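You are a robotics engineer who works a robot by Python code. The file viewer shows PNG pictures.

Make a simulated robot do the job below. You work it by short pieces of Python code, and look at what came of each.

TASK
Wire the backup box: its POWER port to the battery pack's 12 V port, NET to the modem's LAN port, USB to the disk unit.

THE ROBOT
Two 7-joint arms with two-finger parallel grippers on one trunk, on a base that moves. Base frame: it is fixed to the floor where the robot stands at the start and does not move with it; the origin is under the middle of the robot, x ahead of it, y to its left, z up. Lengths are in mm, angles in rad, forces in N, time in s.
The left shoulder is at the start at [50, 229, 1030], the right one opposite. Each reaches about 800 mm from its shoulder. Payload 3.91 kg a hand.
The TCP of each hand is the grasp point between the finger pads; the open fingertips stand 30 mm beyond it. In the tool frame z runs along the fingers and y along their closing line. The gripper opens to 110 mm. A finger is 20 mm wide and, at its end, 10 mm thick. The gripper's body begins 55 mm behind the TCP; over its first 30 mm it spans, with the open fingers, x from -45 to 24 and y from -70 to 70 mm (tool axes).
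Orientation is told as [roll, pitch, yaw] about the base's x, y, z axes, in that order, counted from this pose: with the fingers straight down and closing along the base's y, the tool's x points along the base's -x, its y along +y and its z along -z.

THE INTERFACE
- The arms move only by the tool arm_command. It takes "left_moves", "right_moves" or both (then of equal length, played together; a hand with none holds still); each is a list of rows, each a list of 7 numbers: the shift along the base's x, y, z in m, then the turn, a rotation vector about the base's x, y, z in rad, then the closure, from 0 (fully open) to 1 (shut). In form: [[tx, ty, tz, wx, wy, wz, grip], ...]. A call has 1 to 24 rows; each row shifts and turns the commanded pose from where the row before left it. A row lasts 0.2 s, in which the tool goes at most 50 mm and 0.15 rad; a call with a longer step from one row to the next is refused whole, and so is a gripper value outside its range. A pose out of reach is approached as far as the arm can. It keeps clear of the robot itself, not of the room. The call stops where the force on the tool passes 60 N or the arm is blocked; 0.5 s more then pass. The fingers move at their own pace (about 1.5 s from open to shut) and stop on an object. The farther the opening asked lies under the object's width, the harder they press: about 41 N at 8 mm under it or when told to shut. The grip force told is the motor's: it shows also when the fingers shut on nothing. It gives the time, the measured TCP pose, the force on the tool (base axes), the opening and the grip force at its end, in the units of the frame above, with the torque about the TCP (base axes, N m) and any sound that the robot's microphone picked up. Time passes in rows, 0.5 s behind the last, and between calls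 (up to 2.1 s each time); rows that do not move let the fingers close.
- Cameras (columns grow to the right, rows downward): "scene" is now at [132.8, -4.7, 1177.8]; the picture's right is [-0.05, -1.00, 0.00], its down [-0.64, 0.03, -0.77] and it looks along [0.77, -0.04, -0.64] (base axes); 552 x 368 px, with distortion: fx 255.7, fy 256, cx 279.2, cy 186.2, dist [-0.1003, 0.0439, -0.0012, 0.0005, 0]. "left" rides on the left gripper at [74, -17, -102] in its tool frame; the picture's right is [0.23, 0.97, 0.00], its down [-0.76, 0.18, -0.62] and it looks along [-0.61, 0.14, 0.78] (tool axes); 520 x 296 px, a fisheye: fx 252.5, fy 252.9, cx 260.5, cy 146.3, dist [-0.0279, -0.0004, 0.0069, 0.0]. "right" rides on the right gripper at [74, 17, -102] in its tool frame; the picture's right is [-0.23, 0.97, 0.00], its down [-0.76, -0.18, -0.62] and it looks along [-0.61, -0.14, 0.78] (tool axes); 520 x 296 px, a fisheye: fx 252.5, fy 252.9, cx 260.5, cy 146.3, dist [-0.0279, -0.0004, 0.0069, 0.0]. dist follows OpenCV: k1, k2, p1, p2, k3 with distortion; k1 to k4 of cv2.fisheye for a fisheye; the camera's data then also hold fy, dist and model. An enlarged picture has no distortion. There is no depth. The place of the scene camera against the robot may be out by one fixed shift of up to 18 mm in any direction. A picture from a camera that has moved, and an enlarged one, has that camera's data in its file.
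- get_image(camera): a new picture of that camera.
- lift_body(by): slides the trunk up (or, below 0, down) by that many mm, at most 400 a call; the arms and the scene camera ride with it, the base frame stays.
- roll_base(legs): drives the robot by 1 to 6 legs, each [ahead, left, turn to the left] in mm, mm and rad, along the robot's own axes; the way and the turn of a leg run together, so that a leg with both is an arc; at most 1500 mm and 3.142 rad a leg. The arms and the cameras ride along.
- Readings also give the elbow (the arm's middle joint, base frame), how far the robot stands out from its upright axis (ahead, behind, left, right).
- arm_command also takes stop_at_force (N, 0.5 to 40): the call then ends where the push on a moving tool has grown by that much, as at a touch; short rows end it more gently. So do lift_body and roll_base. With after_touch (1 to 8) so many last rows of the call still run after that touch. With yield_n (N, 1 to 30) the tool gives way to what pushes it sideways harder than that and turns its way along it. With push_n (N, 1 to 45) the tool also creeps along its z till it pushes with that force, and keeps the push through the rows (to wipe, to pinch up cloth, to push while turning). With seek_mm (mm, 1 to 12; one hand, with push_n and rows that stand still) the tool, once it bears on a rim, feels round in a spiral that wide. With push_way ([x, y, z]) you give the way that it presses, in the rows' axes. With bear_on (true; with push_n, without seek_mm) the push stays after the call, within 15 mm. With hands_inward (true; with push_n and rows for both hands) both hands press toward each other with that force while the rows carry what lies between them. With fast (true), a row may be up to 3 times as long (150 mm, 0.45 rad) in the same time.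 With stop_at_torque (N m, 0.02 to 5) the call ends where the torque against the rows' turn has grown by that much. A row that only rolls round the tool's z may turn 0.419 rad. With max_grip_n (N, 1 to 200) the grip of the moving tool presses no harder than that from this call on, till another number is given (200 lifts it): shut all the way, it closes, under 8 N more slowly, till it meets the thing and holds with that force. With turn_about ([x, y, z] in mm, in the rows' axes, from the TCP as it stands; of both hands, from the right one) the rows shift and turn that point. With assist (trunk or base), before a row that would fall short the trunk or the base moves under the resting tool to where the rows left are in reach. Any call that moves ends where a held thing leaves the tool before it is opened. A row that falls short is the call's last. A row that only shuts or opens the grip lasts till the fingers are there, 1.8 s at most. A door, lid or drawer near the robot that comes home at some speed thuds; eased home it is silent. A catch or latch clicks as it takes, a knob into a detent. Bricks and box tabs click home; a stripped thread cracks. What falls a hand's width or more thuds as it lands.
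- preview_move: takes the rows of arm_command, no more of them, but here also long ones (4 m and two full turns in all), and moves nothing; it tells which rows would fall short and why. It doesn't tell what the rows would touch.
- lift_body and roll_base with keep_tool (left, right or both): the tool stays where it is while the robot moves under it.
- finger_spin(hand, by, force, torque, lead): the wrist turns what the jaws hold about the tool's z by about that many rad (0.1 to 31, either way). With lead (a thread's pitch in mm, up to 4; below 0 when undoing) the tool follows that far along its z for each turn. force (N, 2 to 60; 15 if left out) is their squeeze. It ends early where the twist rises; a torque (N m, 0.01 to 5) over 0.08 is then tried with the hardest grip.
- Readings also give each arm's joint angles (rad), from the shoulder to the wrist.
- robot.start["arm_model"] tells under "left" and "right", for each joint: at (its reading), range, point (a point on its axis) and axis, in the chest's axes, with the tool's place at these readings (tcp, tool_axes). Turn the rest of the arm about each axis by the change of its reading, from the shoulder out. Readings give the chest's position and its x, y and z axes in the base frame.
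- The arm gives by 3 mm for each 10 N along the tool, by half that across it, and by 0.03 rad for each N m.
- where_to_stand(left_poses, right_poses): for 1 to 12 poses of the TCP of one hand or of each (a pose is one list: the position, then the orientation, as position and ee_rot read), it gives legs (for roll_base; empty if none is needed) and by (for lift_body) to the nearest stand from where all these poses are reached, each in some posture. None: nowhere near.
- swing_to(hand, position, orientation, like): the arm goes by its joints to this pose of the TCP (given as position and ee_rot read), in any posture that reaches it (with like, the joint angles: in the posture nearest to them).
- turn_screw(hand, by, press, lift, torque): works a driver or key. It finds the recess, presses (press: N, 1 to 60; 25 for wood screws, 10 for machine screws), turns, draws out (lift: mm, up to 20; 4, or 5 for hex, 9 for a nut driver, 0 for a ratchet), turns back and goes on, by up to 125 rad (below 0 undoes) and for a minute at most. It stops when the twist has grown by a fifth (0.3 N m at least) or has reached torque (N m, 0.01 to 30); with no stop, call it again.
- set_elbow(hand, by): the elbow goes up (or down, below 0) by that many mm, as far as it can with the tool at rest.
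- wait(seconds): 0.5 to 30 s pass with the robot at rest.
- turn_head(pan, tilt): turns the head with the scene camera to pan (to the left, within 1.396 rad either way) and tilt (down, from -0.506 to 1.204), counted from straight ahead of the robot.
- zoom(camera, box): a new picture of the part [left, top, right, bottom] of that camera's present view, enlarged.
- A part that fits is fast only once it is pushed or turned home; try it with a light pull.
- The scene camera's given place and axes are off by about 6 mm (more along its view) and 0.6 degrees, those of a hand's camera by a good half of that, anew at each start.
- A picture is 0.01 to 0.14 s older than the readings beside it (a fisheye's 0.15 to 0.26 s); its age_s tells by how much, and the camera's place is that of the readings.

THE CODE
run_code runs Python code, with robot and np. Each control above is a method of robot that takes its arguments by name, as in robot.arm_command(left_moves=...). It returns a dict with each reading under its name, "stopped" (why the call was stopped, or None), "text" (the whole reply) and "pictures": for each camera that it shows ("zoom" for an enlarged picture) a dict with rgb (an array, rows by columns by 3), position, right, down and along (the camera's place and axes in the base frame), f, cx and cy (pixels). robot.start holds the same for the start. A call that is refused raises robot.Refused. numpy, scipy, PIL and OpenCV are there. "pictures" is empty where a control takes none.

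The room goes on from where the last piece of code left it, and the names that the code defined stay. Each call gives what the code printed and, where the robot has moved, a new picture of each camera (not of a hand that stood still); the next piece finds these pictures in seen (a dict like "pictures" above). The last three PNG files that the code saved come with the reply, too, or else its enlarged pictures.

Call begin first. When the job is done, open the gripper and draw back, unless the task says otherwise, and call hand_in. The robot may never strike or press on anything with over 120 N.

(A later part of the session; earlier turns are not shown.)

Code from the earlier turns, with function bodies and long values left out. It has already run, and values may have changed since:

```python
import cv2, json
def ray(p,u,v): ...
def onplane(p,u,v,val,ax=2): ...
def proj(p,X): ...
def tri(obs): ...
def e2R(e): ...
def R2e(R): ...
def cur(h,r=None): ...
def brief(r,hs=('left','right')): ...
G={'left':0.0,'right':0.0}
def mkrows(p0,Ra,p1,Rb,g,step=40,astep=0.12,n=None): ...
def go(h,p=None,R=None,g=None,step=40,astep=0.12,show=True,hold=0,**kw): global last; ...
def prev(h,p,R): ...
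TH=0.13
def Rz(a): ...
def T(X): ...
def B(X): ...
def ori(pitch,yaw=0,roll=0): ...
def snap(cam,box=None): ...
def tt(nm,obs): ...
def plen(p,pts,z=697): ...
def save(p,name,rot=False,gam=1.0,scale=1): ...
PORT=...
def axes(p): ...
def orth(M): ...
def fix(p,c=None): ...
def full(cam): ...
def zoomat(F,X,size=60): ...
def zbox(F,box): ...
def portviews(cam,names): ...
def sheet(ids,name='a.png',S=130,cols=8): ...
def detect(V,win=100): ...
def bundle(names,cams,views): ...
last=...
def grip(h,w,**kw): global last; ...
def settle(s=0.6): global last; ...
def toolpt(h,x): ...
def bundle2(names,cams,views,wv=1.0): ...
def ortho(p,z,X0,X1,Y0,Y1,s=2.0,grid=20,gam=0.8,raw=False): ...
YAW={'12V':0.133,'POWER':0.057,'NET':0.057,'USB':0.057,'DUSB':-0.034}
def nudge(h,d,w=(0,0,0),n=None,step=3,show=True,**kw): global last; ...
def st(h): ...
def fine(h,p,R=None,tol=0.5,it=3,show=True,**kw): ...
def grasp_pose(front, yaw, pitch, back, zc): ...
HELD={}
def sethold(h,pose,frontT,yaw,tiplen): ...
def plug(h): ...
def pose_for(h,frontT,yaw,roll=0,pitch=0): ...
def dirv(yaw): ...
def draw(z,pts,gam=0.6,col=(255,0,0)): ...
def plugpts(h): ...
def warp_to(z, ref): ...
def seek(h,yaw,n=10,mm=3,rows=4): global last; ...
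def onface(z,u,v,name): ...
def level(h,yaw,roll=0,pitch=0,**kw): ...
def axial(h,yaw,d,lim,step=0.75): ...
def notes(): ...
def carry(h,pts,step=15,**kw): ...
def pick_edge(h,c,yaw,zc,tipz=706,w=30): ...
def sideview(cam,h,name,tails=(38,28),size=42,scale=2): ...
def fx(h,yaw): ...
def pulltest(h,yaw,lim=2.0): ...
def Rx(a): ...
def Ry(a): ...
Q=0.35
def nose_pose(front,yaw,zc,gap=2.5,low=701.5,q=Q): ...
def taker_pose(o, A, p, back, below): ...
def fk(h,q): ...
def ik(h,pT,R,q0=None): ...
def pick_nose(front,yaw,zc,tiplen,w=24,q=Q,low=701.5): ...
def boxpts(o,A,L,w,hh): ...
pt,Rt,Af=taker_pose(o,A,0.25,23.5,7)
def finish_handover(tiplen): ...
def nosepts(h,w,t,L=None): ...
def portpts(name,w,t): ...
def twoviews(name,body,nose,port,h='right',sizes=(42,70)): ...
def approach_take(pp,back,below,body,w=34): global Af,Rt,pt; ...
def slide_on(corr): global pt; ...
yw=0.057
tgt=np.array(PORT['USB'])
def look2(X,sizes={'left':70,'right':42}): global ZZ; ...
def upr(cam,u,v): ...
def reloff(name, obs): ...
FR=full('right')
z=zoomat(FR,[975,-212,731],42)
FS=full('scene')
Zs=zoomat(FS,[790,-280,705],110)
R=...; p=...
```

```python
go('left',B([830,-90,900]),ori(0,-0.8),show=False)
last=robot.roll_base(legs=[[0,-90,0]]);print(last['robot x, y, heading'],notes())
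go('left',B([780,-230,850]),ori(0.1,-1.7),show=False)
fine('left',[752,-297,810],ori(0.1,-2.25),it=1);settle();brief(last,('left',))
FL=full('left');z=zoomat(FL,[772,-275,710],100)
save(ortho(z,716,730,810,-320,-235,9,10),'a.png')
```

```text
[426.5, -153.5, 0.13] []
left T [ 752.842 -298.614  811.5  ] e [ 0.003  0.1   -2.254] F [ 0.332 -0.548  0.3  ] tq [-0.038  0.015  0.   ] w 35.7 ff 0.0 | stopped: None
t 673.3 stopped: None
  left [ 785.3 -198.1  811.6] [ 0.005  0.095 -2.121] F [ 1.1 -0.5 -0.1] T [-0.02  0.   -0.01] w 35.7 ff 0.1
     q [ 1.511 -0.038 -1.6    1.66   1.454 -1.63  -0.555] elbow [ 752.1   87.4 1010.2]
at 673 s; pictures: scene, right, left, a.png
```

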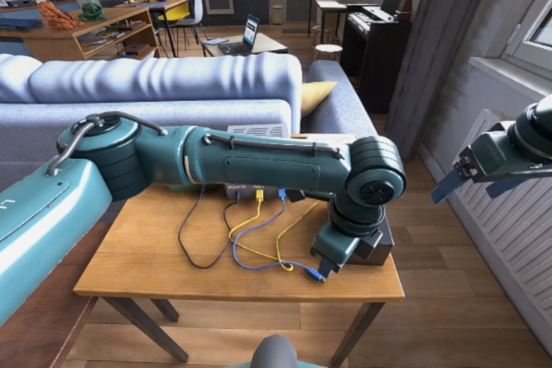

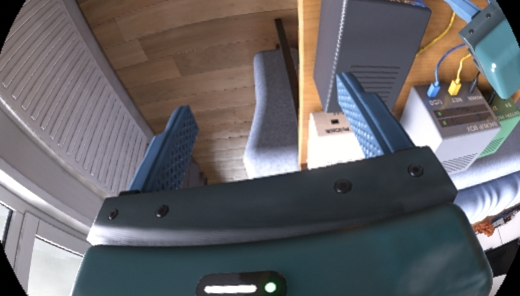

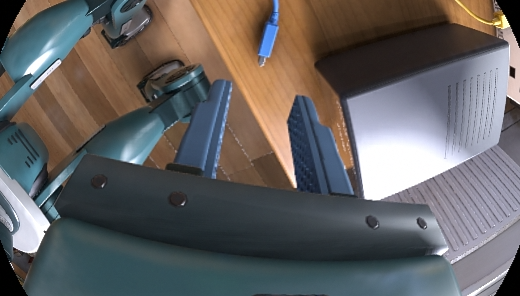

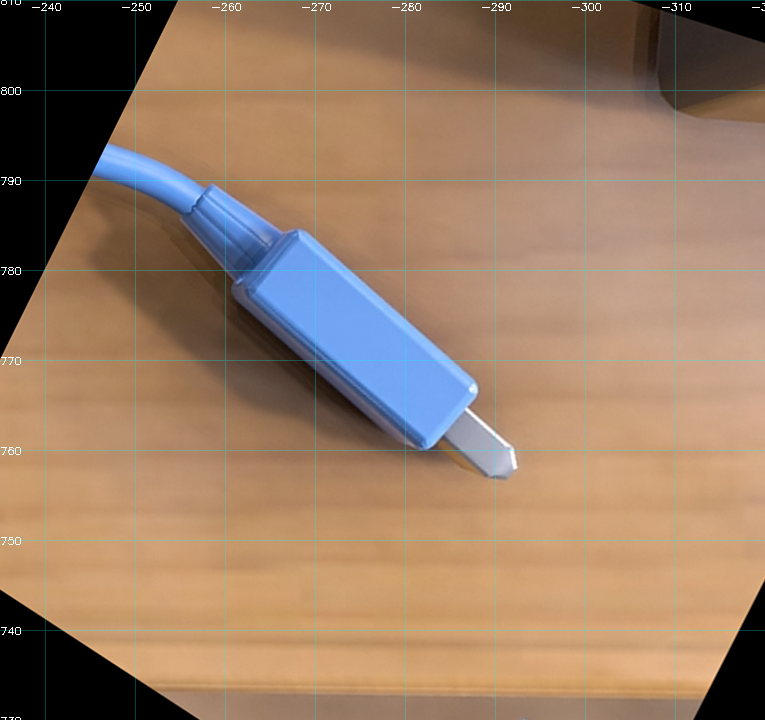

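```python
def nose_pose(front,yaw,zc,gap=1.3,low=701.5,q=Q):
    R=ori(q,yaw);Rt=Rz(-TH)@R
    c=np.array([front[0]+gap*np.cos(yaw),front[1]+gap*np.sin(yaw),low+20*np.sin(q)])
    return c-Rt@np.array([10,0,30.]),R
ok=pick_nose([763.2,-285.3],-2.304,708.0,8,w=20,q=0.22,low=702.5)
if ok:
    FL=full('left');o,A=plug('left');Zn=zoomat(FL,o-10*A[:,0],90);save(draw(Zn,boxpts(o,A,26,9,16),gam=1.0),'a.png',rot=True)
```

```text
left T [ 752.648 -297.782  735.7  ] e [ 0.006  0.216 -2.304] F [-0.358  0.349 -0.1  ] tq [-0.024 -0.027  0.02 ] w 19.5 ff 0.0 | stopped: None
left T [ 752.635 -297.881  735.6  ] e [ 0.007  0.215 -2.302] F [-0.728  0.599 -0.4  ] tq [ 0.02  -0.003 -0.02 ] w 3.2 ff 41.2 | stopped: None
left T [ 752.205 -295.001  758.9  ] e [ 0.007  0.215 -2.302] F [-0.164 -0.483 -0.4  ] tq [ 0.009 -0.011 -0.03 ] w 3.2 ff 41.5 | stopped: None
at 683 s; pictures: scene, left, a.png
```

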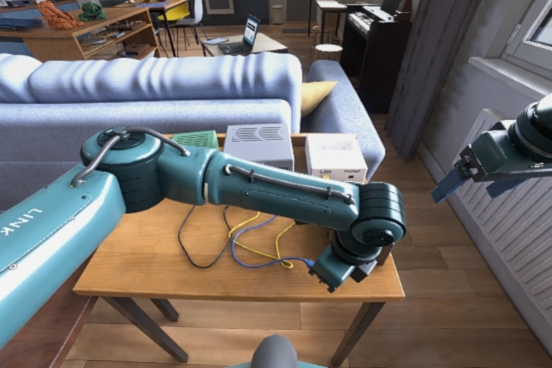

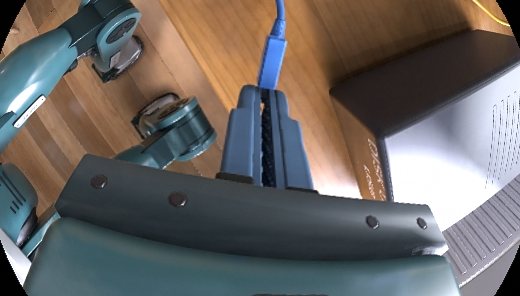

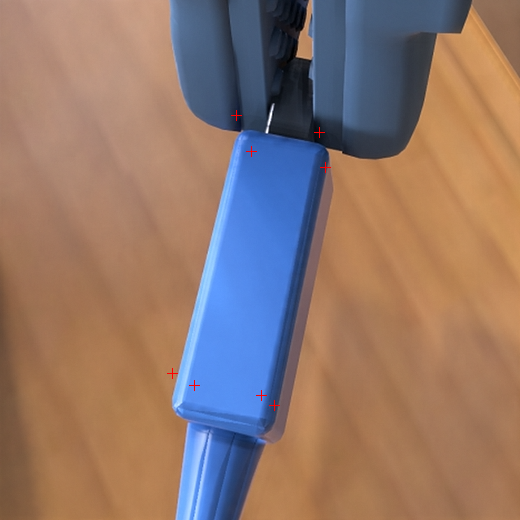

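```python
HELD['left']['o']=HELD['left']['o']+HELD['left']['A']@np.array([-1.5,0,0])
H=[815,-220,825]
p,R=pose_for('left',H,0.1,-0.785);print(*ik('left',p,R));p2,R2,_=taker_pose(np.array(H,float),Rz(0.1)@Rx(-0.785),0.35,23,6);print(*ik('right',p2,R2))
carry('left',[([765,-275,800],-2.1),([785,-245,825],-1.0),([810,-225,825],0.1),(H,0.1,-0.785)],step=10,stop_at_force=4)
if not last['stopped']:
    settle();approach_take(0.35,23.5,6.5,(26,9,16))
```

```text
[ 1.344  0.651 -1.434  1.756  1.96  -1.006  0.941] 0.0
[ 1.454  0.866 -1.657  2.233 -1.966  0.656 -1.597] 0.0
[ 762.77  -276.901  801.372] e [ 0.006  0.219 -2.104] F [-0.767  0.302  1.   ] []
[ 786.604 -245.543  824.072] e [ 0.005  0.219 -0.994] F [ 0.06 -0.31  0.4 ] []
[ 810.746 -225.232  825.446] e [0.005 0.212 0.1  ] F [ 0.246 -0.436 -0.3  ] []
[ 813.369 -219.204  825.436] e [-0.796  0.149 -0.05 ] F [-0.013 -0.099 -0.2  ] []
every row is in reach
right T [ 767.821 -321.347  922.6  ] e [ 0.815 -0.246 -0.153] F [ 0.431 -0.561 -0.5  ] tq [ 0.007 -0.021  0.01 ] w 33.5 ff 0.1 | stopped: None
right T [ 794.982 -264.791  867.9  ] e [ 0.815 -0.244 -0.144] F [ 0.595 -0.078 -0.1  ] tq [0.021 0.007 0.01 ] w 33.5 ff 0.1 | stopped: None
left T [ 829.036 -197.942  844.7  ] e [-0.792  0.153 -0.05 ] F [-0.505 -1.548 -0.1  ] tq [-0.001 -0.01  -0.01 ] w 3.2 ff 40.9 | stopped: None
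px/mm 11.695949662694375 off [ 1.636 -0.801 35.852]
at 699 s; pictures: scene, right, left, a.png
```

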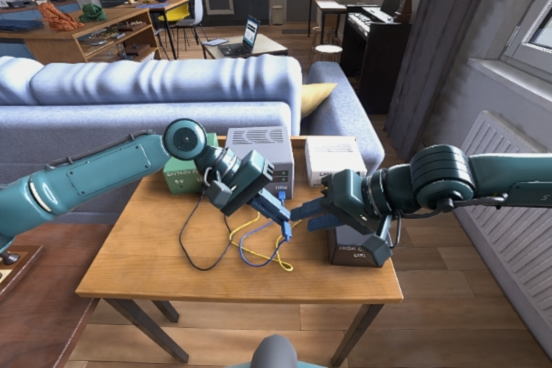

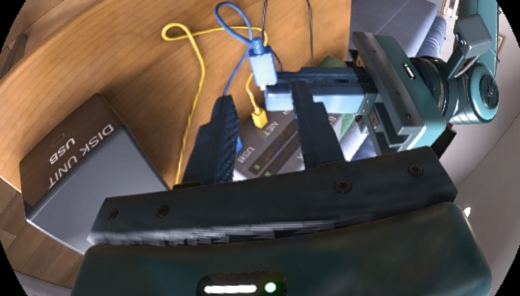

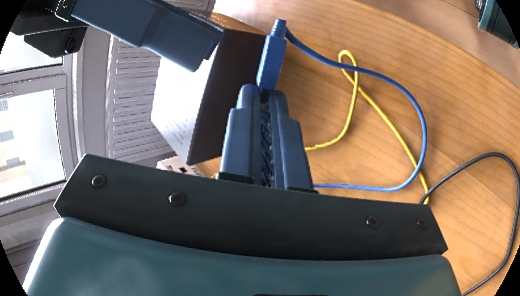

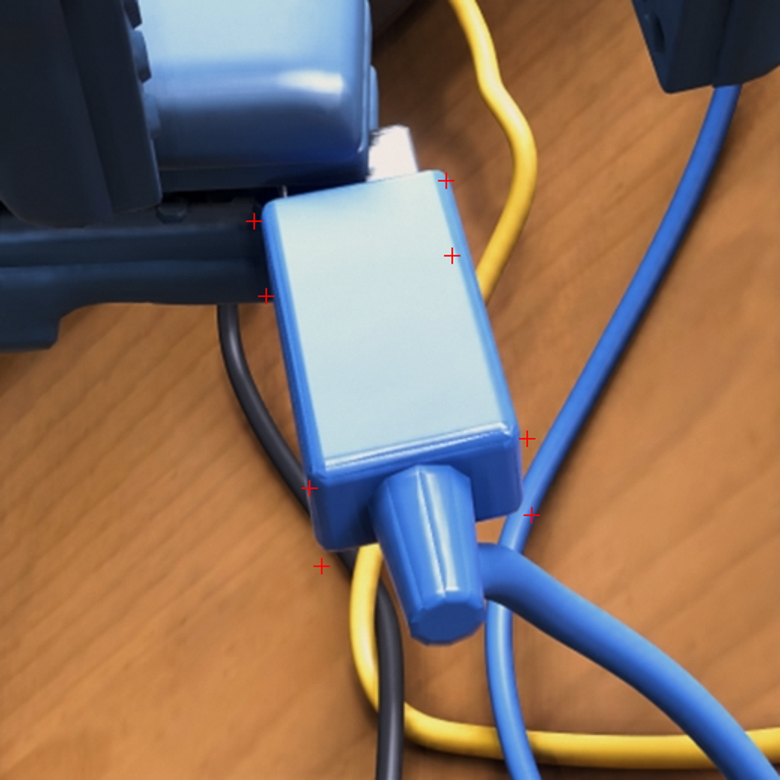

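```python
slide_on([0.3,0.3,0.8])
```

```text
right T [ 792.446 -239.449  842.3  ] e [ 0.816 -0.243 -0.151] F [0.323 0.159 0.4  ] tq [-0.015 -0.038  0.02 ] w 33.5 ff 0.0 | stopped: None
left T [ 829.036 -197.942  844.7  ] e [-0.792  0.153 -0.05 ] F [ 0.677  1.323 -0.4  ] tq [-0.027  0.024 -0.04 ] w 3.2 ff 41.0 | stopped: None
at 705 s; pictures: scene, right, a.png
```

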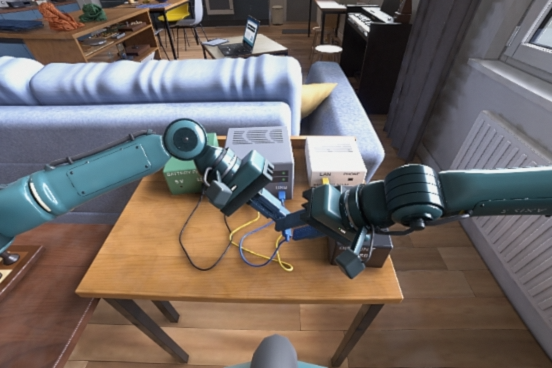

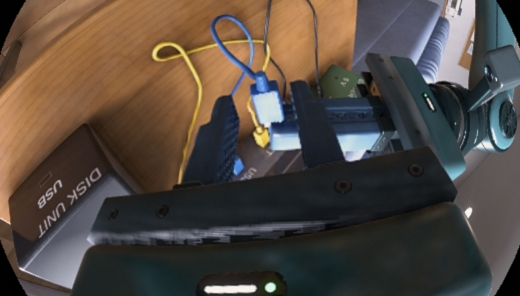

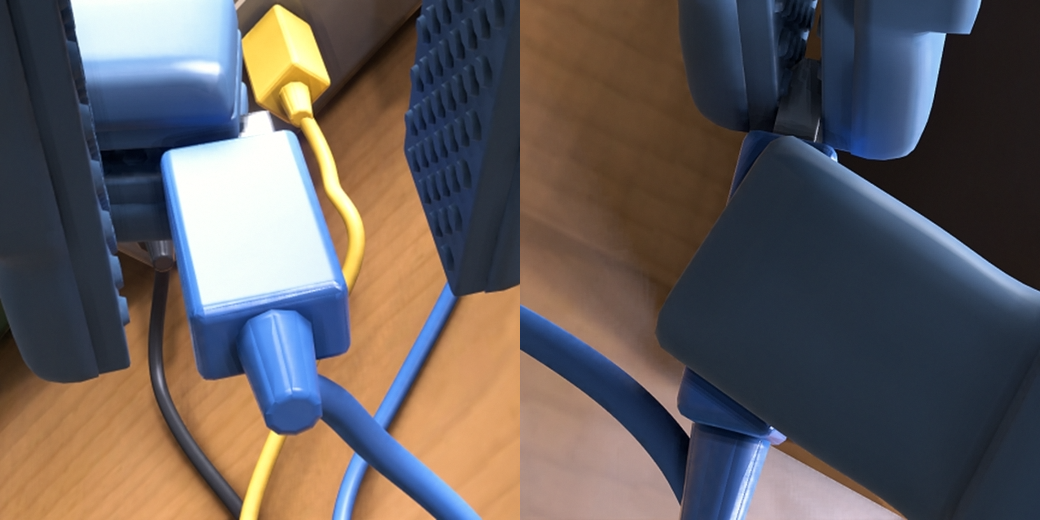

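```python
nudge('right',Af@np.array([-1.3,1.8,0]),step=1);settle()
finish_handover(8)
go('left',B([850,-60,920]),ori(-0.3,-0.6),show=False)
PORT['DUSB']=[793.5,-369,731];yw=-0.034
carry('right',[([790,-250,815],0.0,0.0),([755,-320,790],yw),([755,-368,745],yw)],step=8,stop_at_force=4);settle()
FR=full('right');z=zoomat(FR,[790,-369,731],120);save(z,'a.png',rot=True,gam=0.7,scale=1.5);brief(last,('right',))
```

```text
right T [ 792.451 -236.323  843.9  ] e [ 0.816 -0.243 -0.151] F [0.349 0.358 0.1  ] tq [0.011 0.009 0.04 ] w 33.5 ff 0.0 | stopped: None
right T [ 792.451 -236.323  843.8  ] e [ 0.813 -0.245 -0.154] F [ 0.185 -0.125  1.2  ] tq [0.015 0.038 0.   ] w 14.6 ff 40.6 | stopped: None
left T [ 829.036 -197.942  844.6  ] e [-0.792  0.152 -0.05 ] F [ 0.444 -0.461  0.4  ] tq [0.001 0.01  0.   ] w 3.2 ff 40.9 | stopped: None
{'o': array([-12.777,   0.   ,  30.11 ]), 'A': array([[-0.938,  0.003, -0.346],
       [ 0.003,  1.   , -0.002],
       [ 0.346, -0.003, -0.938]]), 'tip': 8}
left T [ 843.589 -188.448  854.3  ] e [-0.792  0.152 -0.05 ] F [-0.358  0.349 -0.1  ] tq [ 0.038 -0.015  0.   ] w 24.2 ff 0.2 | stopped: None
[ 788.835 -253.025  813.219] e [-0.005 -0.351  0.001] F [ 0.297 -0.039 -0.4  ] []
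[ 756.256 -318.257  790.897] e [-0.004 -0.35  -0.032] F [-0.371  0.25   0.1  ] []
[ 754.399 -369.427  746.374] e [-0.001 -0.349 -0.044] F [ 0.806 -0.005 -0.5  ] []
t 723.4 stopped: None
  right [ 773.7 -270.3  770.5] [-0.001 -0.349  0.086] F [-0.3  0.1 -0.5] T [ 0.01 -0.01  0.  ] w 14.7 ff 41.6
     q [ 1.785  0.744 -2.187  2.447 -2.204  1.243 -1.251] elbow [ 761.7 -544.1 1074.2]
at 723 s; pictures: scene, right, left, a.png
```

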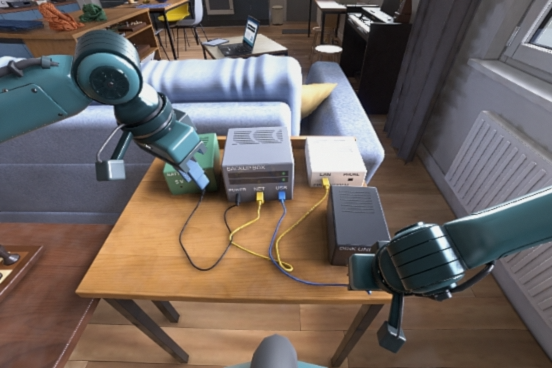

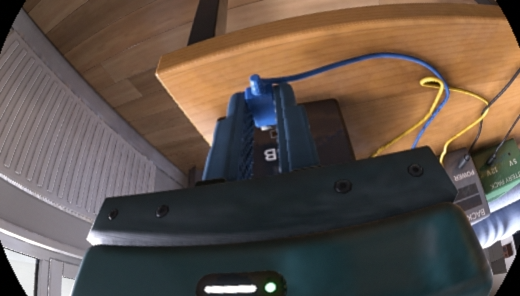

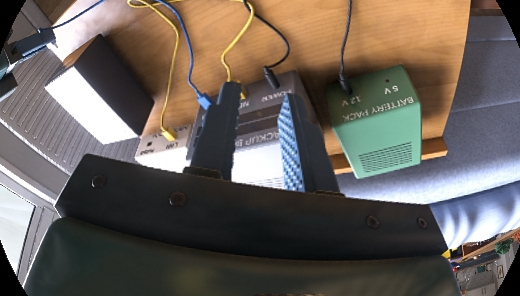

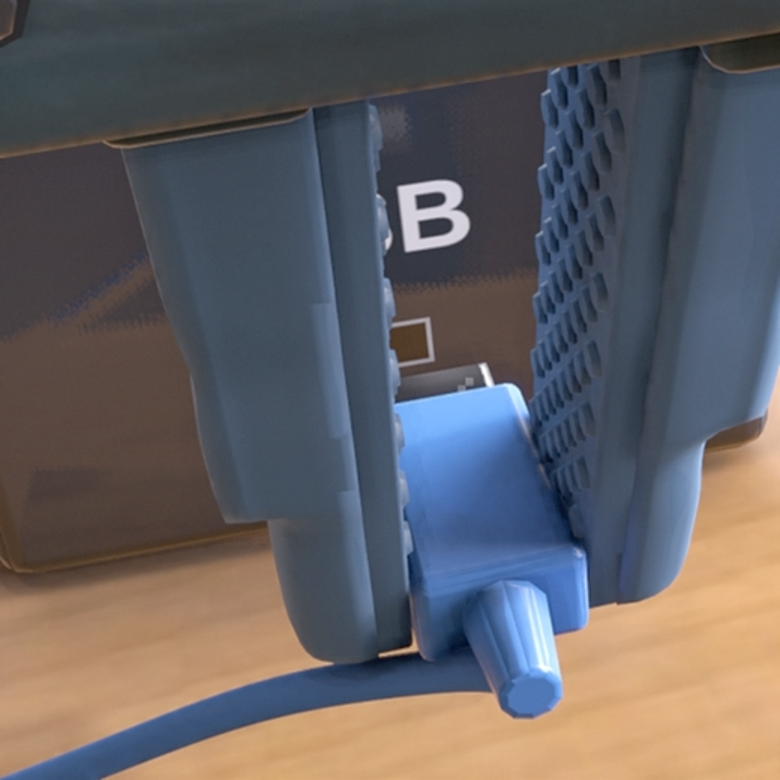

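```python
G['left']=1-90/110
go('left',B([890,-250,890]),ori(-0.2,-1.2),show=False)
fine('left',[905,-330,870],ori(-0.15,-1.3),it=1);settle();brief(last,('left',))
FL=full('left');z=zoomat(FL,[885,-350,776],220)
save(ortho(z,776,770,990,-450,-290,4,10),'a.png')
FR=full('right');z=zoomat(FR,[790,-369,715],200);save(ortho(z,704,760,830,-440,-300,6,10),'b.png')
```

```text
left T [ 904.4   -334.262  867.1  ] e [-0.003 -0.149 -1.299] F [-0.263 -0.47  -0.4  ] tq [-0.02   0.003 -0.02 ] w 89.8 ff 0.0 | stopped: None
t 726.9 stopped: None
  left [ 940.1 -213.9  867.1] [-0.002 -0.15  -1.169] F [0.5 0.6 0.7] T [-0.01 -0.02 -0.01] w 89.8 ff 0.0
     q [ 1.522 -0.141 -1.428  1.009  1.473 -1.524 -0.159] elbow [ 755.    53.9 1030.1]
at 727 s; pictures: scene, left, a.png, b.png
```

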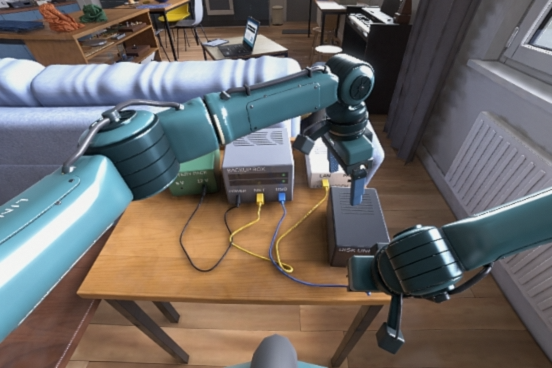

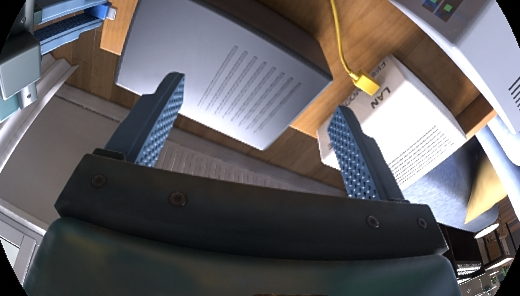

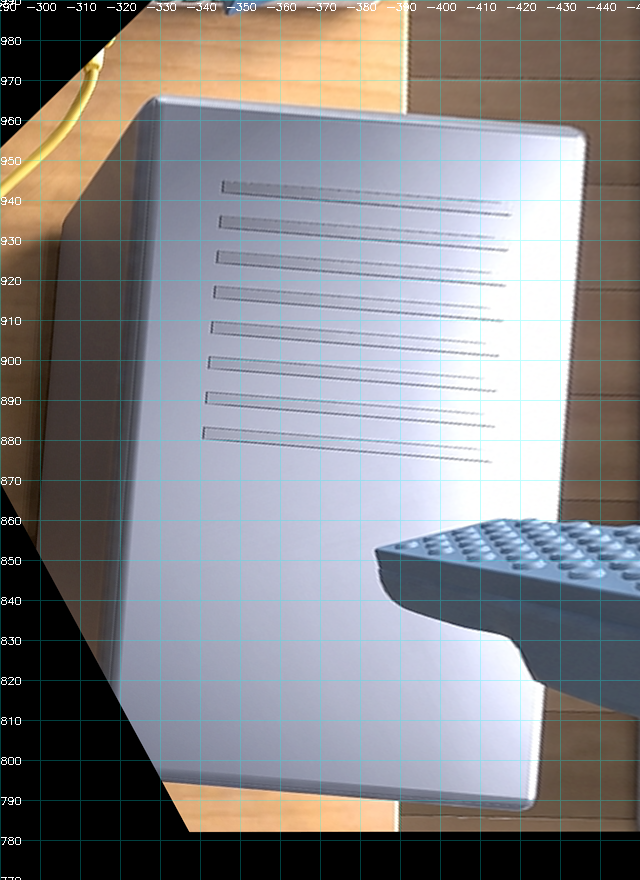

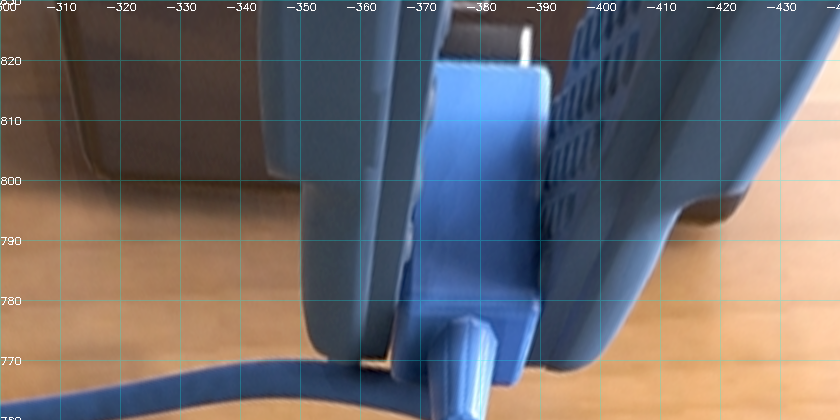

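```python
yw=YAW['DUSB']=-0.073;PORT['DUSB']=[794,-369,731];tgt=np.array(PORT['DUSB'])
grip('left',0)
R=ori(-0.4,-1.25);p=np.array([918,-370,790])-Rz(-TH)@R@np.array([10,0,30.]);print(p,*ik('left',p,R));prev('left',B(p),R)
fine('left',p,R,it=1,step=10)
nudge('left',[0,0,-22],step=1.5,stop_at_force=3);print(toolpt('left',[10,0,30]))
p,R=pose_for('right',tgt-16*dirv(yw)+[0,0,1],yw);fine('right',p,R,step=3,tol=0.5,it=3,stop_at_force=4);settle()
FR=full('right');z=zoomat(FR,tgt-[6,0,0],70);save(z,'a.png',rot=True,gam=0.7,scale=1.5)
```

```text
[ 917.221 -367.654  821.526] [ 1.382 -0.105 -1.423  1.056  1.37  -1.224 -0.117] 0.0
every row is in reach
left T [ 915.1   -365.815  825.7  ] e [-0.001 -0.397 -1.248] F [ 0.574  0.53  -0.3  ] tq [-0.014 -0.028  0.   ] w 0.0 ff 32.2 | stopped: None
left T [ 915.345 -366.25   813.9  ] e [-0.001 -0.399 -1.25 ] F [0.039 0.297 0.3  ] tq [ 0.027 -0.024 -0.02 ] w 0.0 ff 31.5 | stopped: stopped in row 10 (left hand): the force on the tool changed by as much as was asked; the commanded pose now lies on the row's line, as far along as the tool got
  > stopped in row 10 (left hand): the force on the tool changed by as much as was asked; the commanded pose now lies on the row's line, as far along as the tool got
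[ 916.086 -368.576  782.372]
right T [ 756.517 -366.16   755.6  ] e [-0.003 -0.35  -0.078] F [0.448 0.345 0.4  ] tq [-0.009  0.011  0.02 ] w 14.7 ff 40.5 | stopped: None
at 737 s; pictures: scene, right, left, a.png
```

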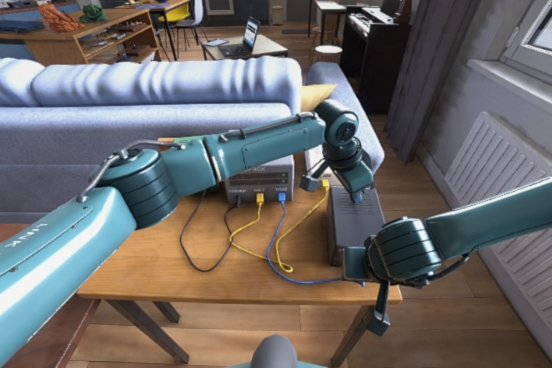

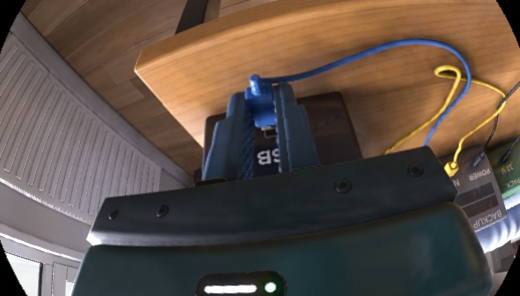

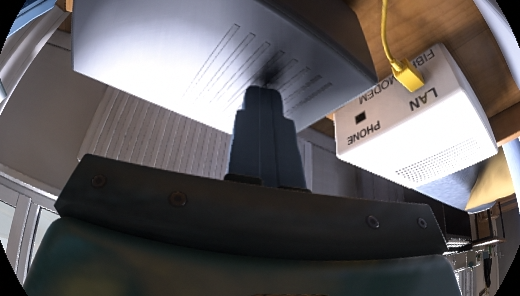

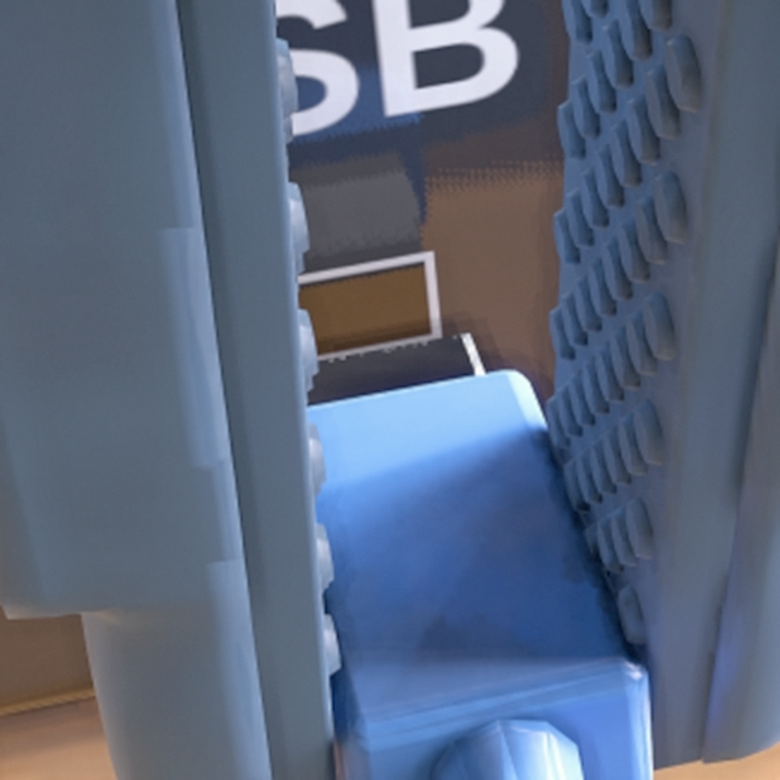

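```python
last=robot.arm_command(left_moves=[[0]*6+[1.0]]*6,push_n=20,push_way=[0,0,-1],bear_on=True);st('left')
nudge('right',[0,1.0,-0.5],step=1,show=False)
for k in range(7):
    axial('right',yw,2.0,3,step=0.7)
    if last['stopped'] or fx('right',yw)<-2:break
settle();st('left')
FR=full('right');z=zoomat(FR,tgt-[4,0,0],70);save(z,'a.png',rot=True,gam=0.7,scale=1.5)
```

```text
left T [ 915.035 -366.311  813.9  ] e [ 0.007 -0.409 -1.254] F [-1.995  2.48  20.3  ] tq [0.046 0.044 0.01 ] w 0.0 ff 31.7 | stopped: None
front [ 781.188 -367.598  731.441] axis [ 0.997 -0.076 -0.001] F [-0.08  -1.398  0.   ] [] None
front [ 782.939 -367.322  731.141] axis [ 0.997 -0.076 -0.001] F [0.123 0.394 0.1  ] [] None
front [ 783.889 -367.602  733.119] axis [ 0.997 -0.077 -0.002] F [-0.773 -1.258  0.   ] [] STOP
left T [ 915.134 -366.324  813.9  ] e [ 0.007 -0.407 -1.254] F [-0.663  3.415 20.9  ] tq [0.035 0.036 0.01 ] w 0.0 ff 31.5 | stopped: None
at 744 s; pictures: scene, right, a.png
```

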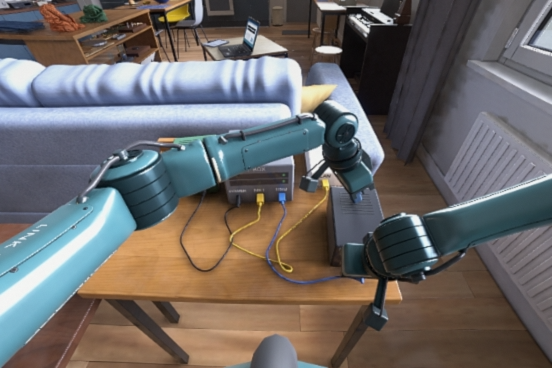

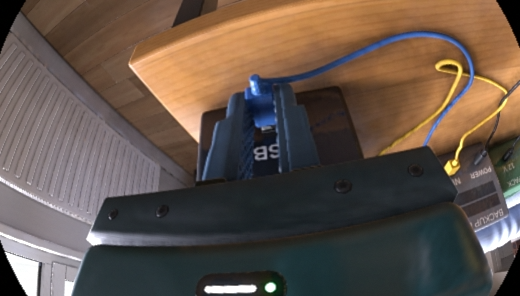

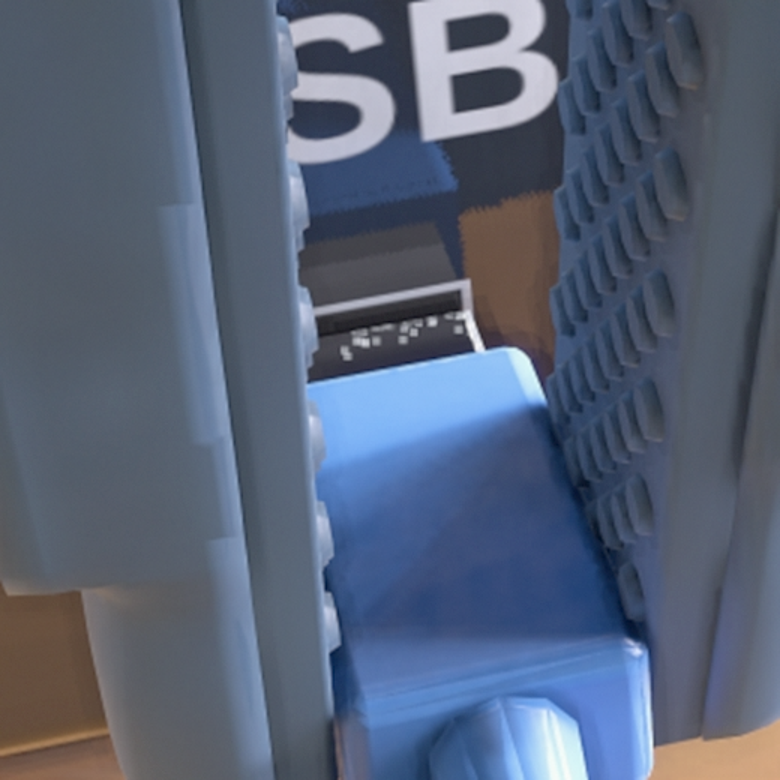

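```python
nudge('right',[0,0.7,0],show=False)
for k in range(14):
    axial('right',yw,1.6,9,step=0.6)
    if last['stopped'] or fx('right',yw)<-15:break
st('left')
FR=full('right');z=zoomat(FR,tgt-[4,0,0],70);save(z,'a.png',rot=True,gam=0.7,scale=1.5)
```

```text
front [ 785.657 -366.428  732.019] axis [ 0.997 -0.076 -0.002] F [-1.965 -1.09   0.6  ] [] None
front [ 786.007 -366.219  732.052] axis [ 0.997 -0.072 -0.005] F [-3.315  1.591  0.4  ] [] None
front [ 785.17  -367.219  733.652] axis [ 0.997 -0.072 -0.005] F [-3.3    0.088  0.2  ] [] None
front [ 787.676 -367.729  732.307] axis [ 0.997 -0.071 -0.007] F [-6.236 -0.445  1.7  ] [] None
front [ 787.822 -367.241  731.685] axis [ 0.997 -0.075 -0.008] F [-7.599  0.233  2.2  ] [] None
front [ 788.42  -366.578  731.497] axis [ 0.997 -0.075 -0.012] F [-10.352  -0.611   2.   ] [] None
front [ 788.784 -366.602  731.574] axis [ 0.997 -0.071 -0.013] F [-10.543   1.303   0.7  ] [] None
front [ 791.996 -367.133  731.819] axis [ 0.997 -0.073 -0.011] F [-8.806  1.905 -0.1  ] ['heard: snap'] None
front [ 793.569 -367.278  732.397] axis [ 0.997 -0.073 -0.012] F [-9.795  0.359  1.6  ] [] None
front [ 793.59  -367.359  732.431] axis [ 0.997 -0.075 -0.015] F [-13.147  -0.452   2.1  ] [] None
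front [ 793.592 -367.3    732.342] axis [ 0.997 -0.072 -0.019] F [-14.665   1.037   2.9  ] [] None
front [ 793.743 -367.308  732.398] axis [ 0.997 -0.07  -0.021] F [-19.043  -0.215   6.   ] [] None
left T [ 915.035 -366.311  813.9  ] e [ 0.012 -0.408 -1.256] F [ 1.363  1.94  18.1  ] tq [-0.014 -0.028 -0.04 ] w 0.0 ff 31.6 | stopped: None
at 754 s; pictures: scene, right, a.png
```

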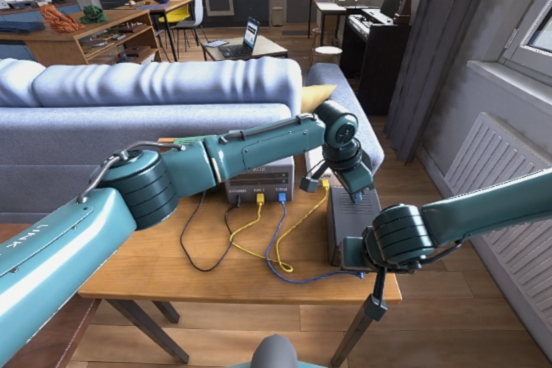

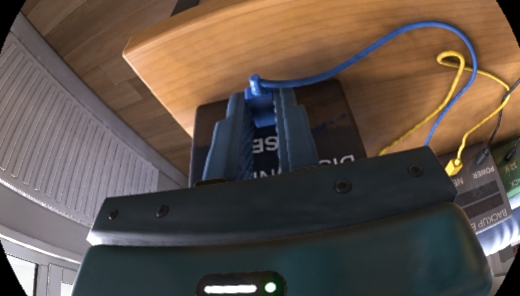

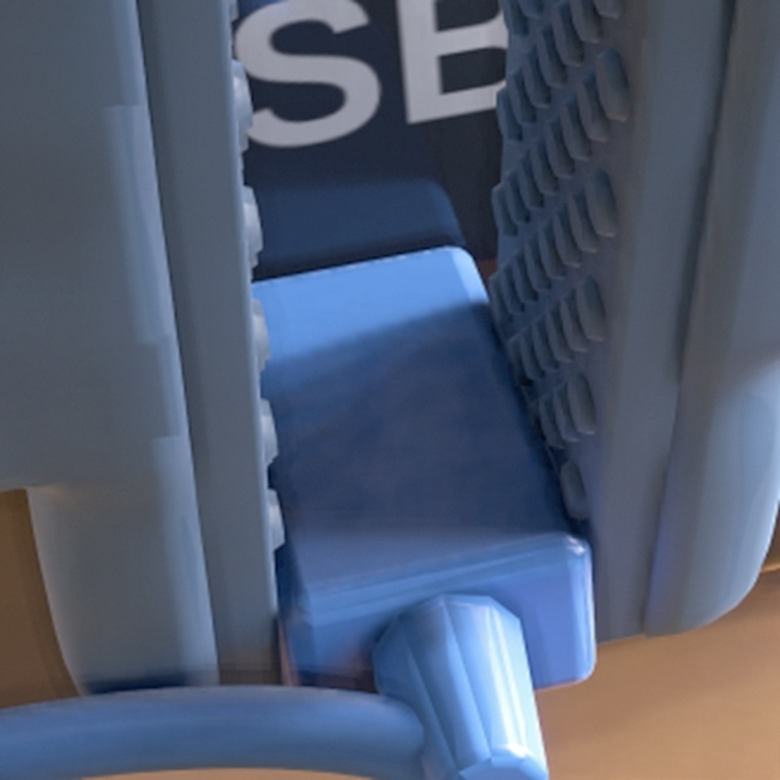

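```python
axial('right',yw,-3,30)
pulltest('right',yw,1.5)
axial('right',yw,1.3,8)
grip('right',27);st('right')
p,R=cur('right');nudge('right',T(-R[:,2]*20)+[0,0,25],step=4,stop_at_force=5)
nudge('left',[0,0,15],step=2);nudge('left',[0,10,60],step=10,show=False)
go('right',B([760,-440,880]),ori(-0.2,0),show=False);st('right')
go('left',B([850,-120,900]),ori(-0.3,-0.5),g=0,show=False);settle()
FS=full('scene');save(zoomat(FS,[880,-190,720],230),'a.png',scale=1.7)
```

```text
front [ 793.722 -367.306  732.464] axis [ 0.997 -0.073 -0.018] F [-15.372  -0.826   2.4  ] [] None
front [ 793.711 -367.161  732.33 ] axis [ 0.997 -0.073 -0.015] F [-10.597  -1.399   1.1  ] [] None
front [ 793.746 -367.337  732.375] axis [ 0.997 -0.076 -0.013] F [-8.586 -3.016  1.1  ] [] None
front [ 793.814 -367.271  732.43 ] axis [ 0.997 -0.073 -0.006] F [-4.51  -0.043  0.3  ] [] None
front [ 793.74  -367.244  732.352] axis [ 0.997 -0.074 -0.005] F [-2.801  0.06  -0.4  ] [] None
front [ 793.71  -367.267  732.319] axis [ 0.997 -0.074 -0.002] F [-1.868  0.607  0.4  ] [] None
front [ 793.647 -367.335  732.264] axis [ 0.997 -0.073  0.   ] F [1.423 2.122 0.8  ] [] None
front [ 793.666 -367.346  732.376] axis [ 0.997 -0.075  0.005] F [ 4.558  2.645 -0.4  ] [] None
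front [ 793.626 -367.303  732.341] axis [ 0.997 -0.073 -0.001] F [ 1.714  3.708 -0.8  ] [] None
right T [ 769.395 -365.625  756.7  ] e [-0.    -0.355 -0.075] F [-0.94   0.526  0.4  ] tq [ 0.02  -0.003 -0.03 ] w 26.8 ff 0.1 | stopped: None
right T [ 762.92  -363.467  800.2  ] e [-0.    -0.355 -0.075] F [-0.211 -0.073 -0.8  ] tq [ 0.036 -0.035  0.03 ] w 26.8 ff 0.1 | stopped: None
left T [ 914.061 -365.276  817.7  ] e [ 0.003 -0.397 -1.253] F [-1.078  0.242  0.3  ] tq [0.001 0.01  0.01 ] w 0.0 ff 32.1 | stopped: None
right T [ 758.861 -440.794  883.2  ] e [-0.002 -0.201 -0.004] F [ 0.104  0.793 -0.3  ] tq [-0.011 -0.009 -0.01 ] w 26.8 ff 0.1 | stopped: None
at 771 s; pictures: scene, right, left, a.png
```

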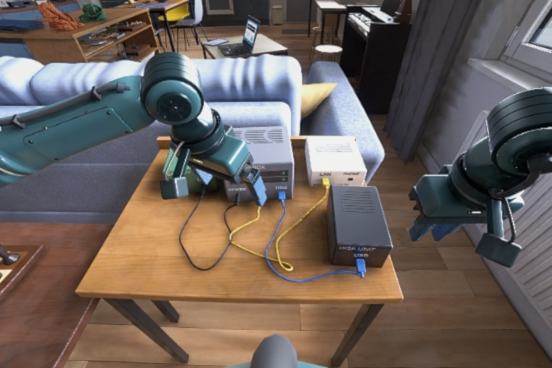

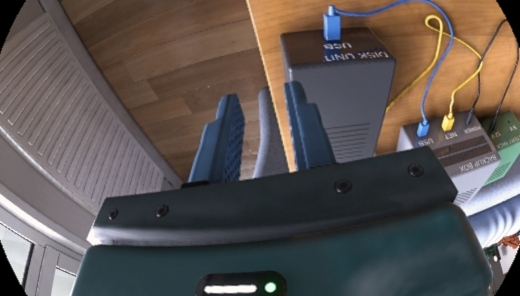

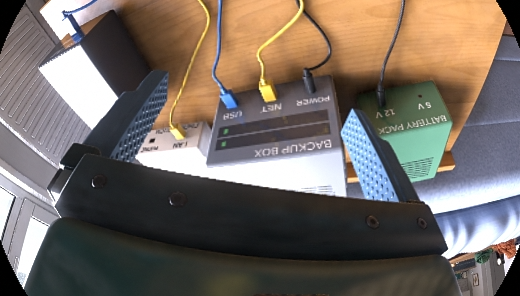

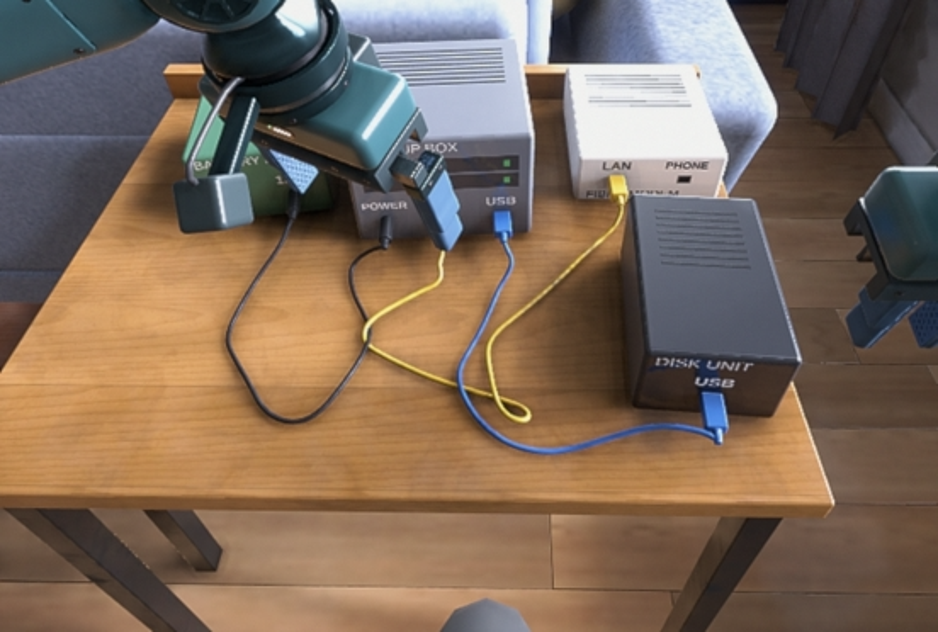

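```python
def tile(F,X,size=50):
    z=zoomat(F,X,size);u,v=proj(fix(z),B(X));im=cv2.getRectSubPix((255*(z['rgb']/255.)**0.65).astype(np.uint8),(400,400),(float(u),float(v)));return im[::-1,::-1]
tl=[]
fine('left',[1000,-10,890],ori(0.1,0),it=1);settle();FL=full('left');tl.append(tile(FL,[1012,-4,731]))
fine('left',[990,-140,890],ori(0.15,0),it=1);settle();FL=full('left');tl+= [tile(FL,[972,-103,731]),tile(FL,[975,-157,731]),tile(FL,[978,-212,731])]
go('left',B([800,60,920]),ori(-0.1,0),show=False)
G['right']=0
fine('right',[1030,-335,880],ori(0.1,0),it=1);settle();FR=full('right');tl.append(tile(FR,[1028,-329,731]))
fine('right',[810,-380,870],ori(0.2,0),it=1);settle();FR=full('right');tl.append(tile(FR,[783,-367,731]))
save(np.vstack([np.hstack(tl[:3]),np.hstack(tl[3:])]),'a.png')
```

```text
left T [1001.2     -6.545  892.7  ] e [-0.003  0.107 -0.005] F [ 0.285 -0.138  0.2  ] tq [ 0.03  -0.004 -0.03 ] w 110.0 ff 0.0 | stopped: None
left T [ 990.338 -142.081  891.4  ] e [-0.003  0.143  0.007] F [ 0.28  -0.944  0.4  ] tq [-0.007  0.021 -0.03 ] w 110.0 ff 0.1 | stopped: None
right T [1031.083 -335.696  878.8  ] e [0.001 0.101 0.003] F [-0.146  0.423  0.5  ] tq [ 0.019 -0.013  0.   ] w 109.8 ff 0.0 | stopped: None
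right T [ 811.176 -380.063  868.4  ] e [0.002 0.202 0.003] F [-0.285  0.138 -0.5  ] tq [-0.034  0.045  0.02 ] w 109.8 ff 0.0 | stopped: None
at 783 s; pictures: scene, right, left, a.png
```

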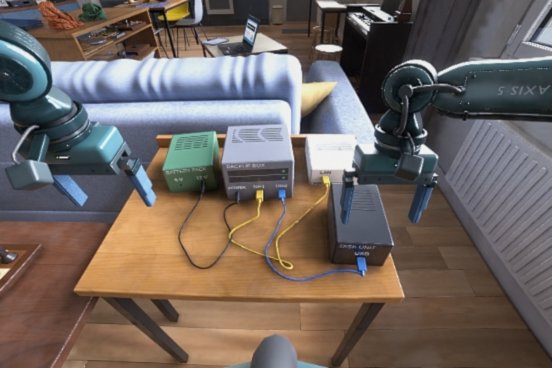

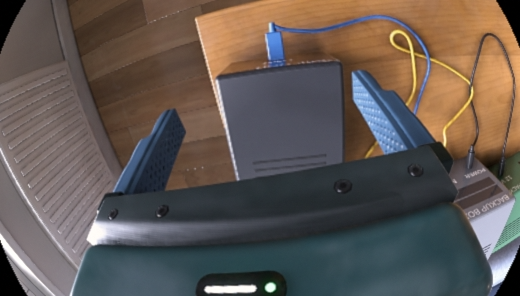

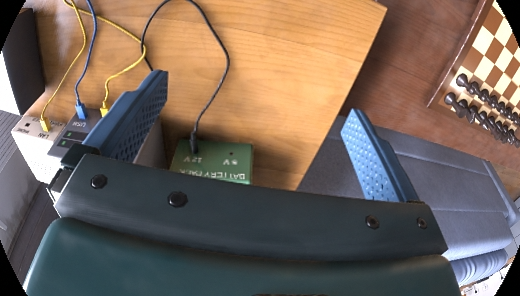

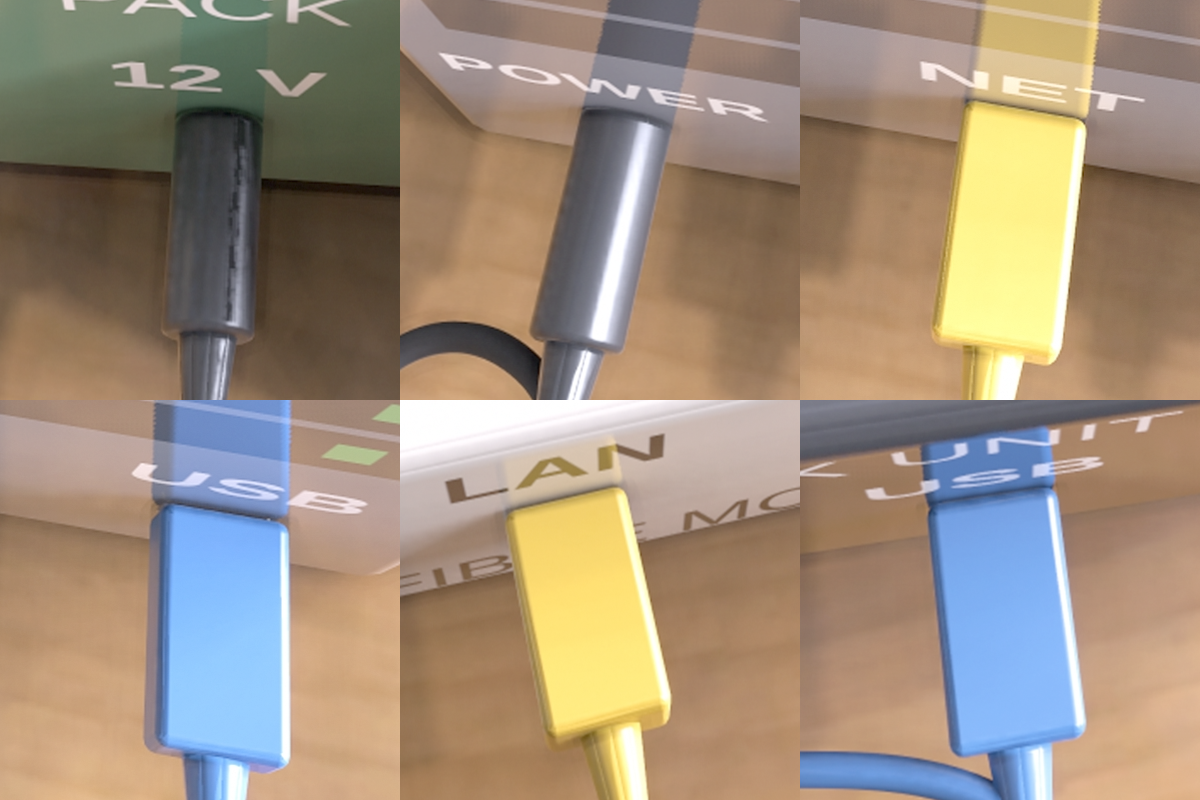

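```python
go('right',B([770,-470,920]),ori(-0.2,0),show=False)
G['left']=1-30/110;yw=0.057
pg,Rg=grasp_pose([988.7,-211.5],yw,0.45,24,727.5)
go('left',B(pg+[-40,0,90]),Rg,show=False)
fine('left',pg+[-10,0,25],Rg,it=2,step=8,stop_at_force=4,show=False)
fine('left',pg,Rg,it=3,step=3,stop_at_force=4);settle()
FL=full('left');z=zoomat(FL,[975,-212,731],90);save(z,'a.png',rot=True,gam=0.7)
```

```text
left T [ 961.332 -213.523  759.2  ] e [ 0.003 -0.446  0.053] F [ 0.104  0.793 -0.3  ] tq [ 0.007 -0.021  0.   ] w 30.5 ff 0.0 | stopped: None
at 795 s; pictures: scene, right, left, a.png
```

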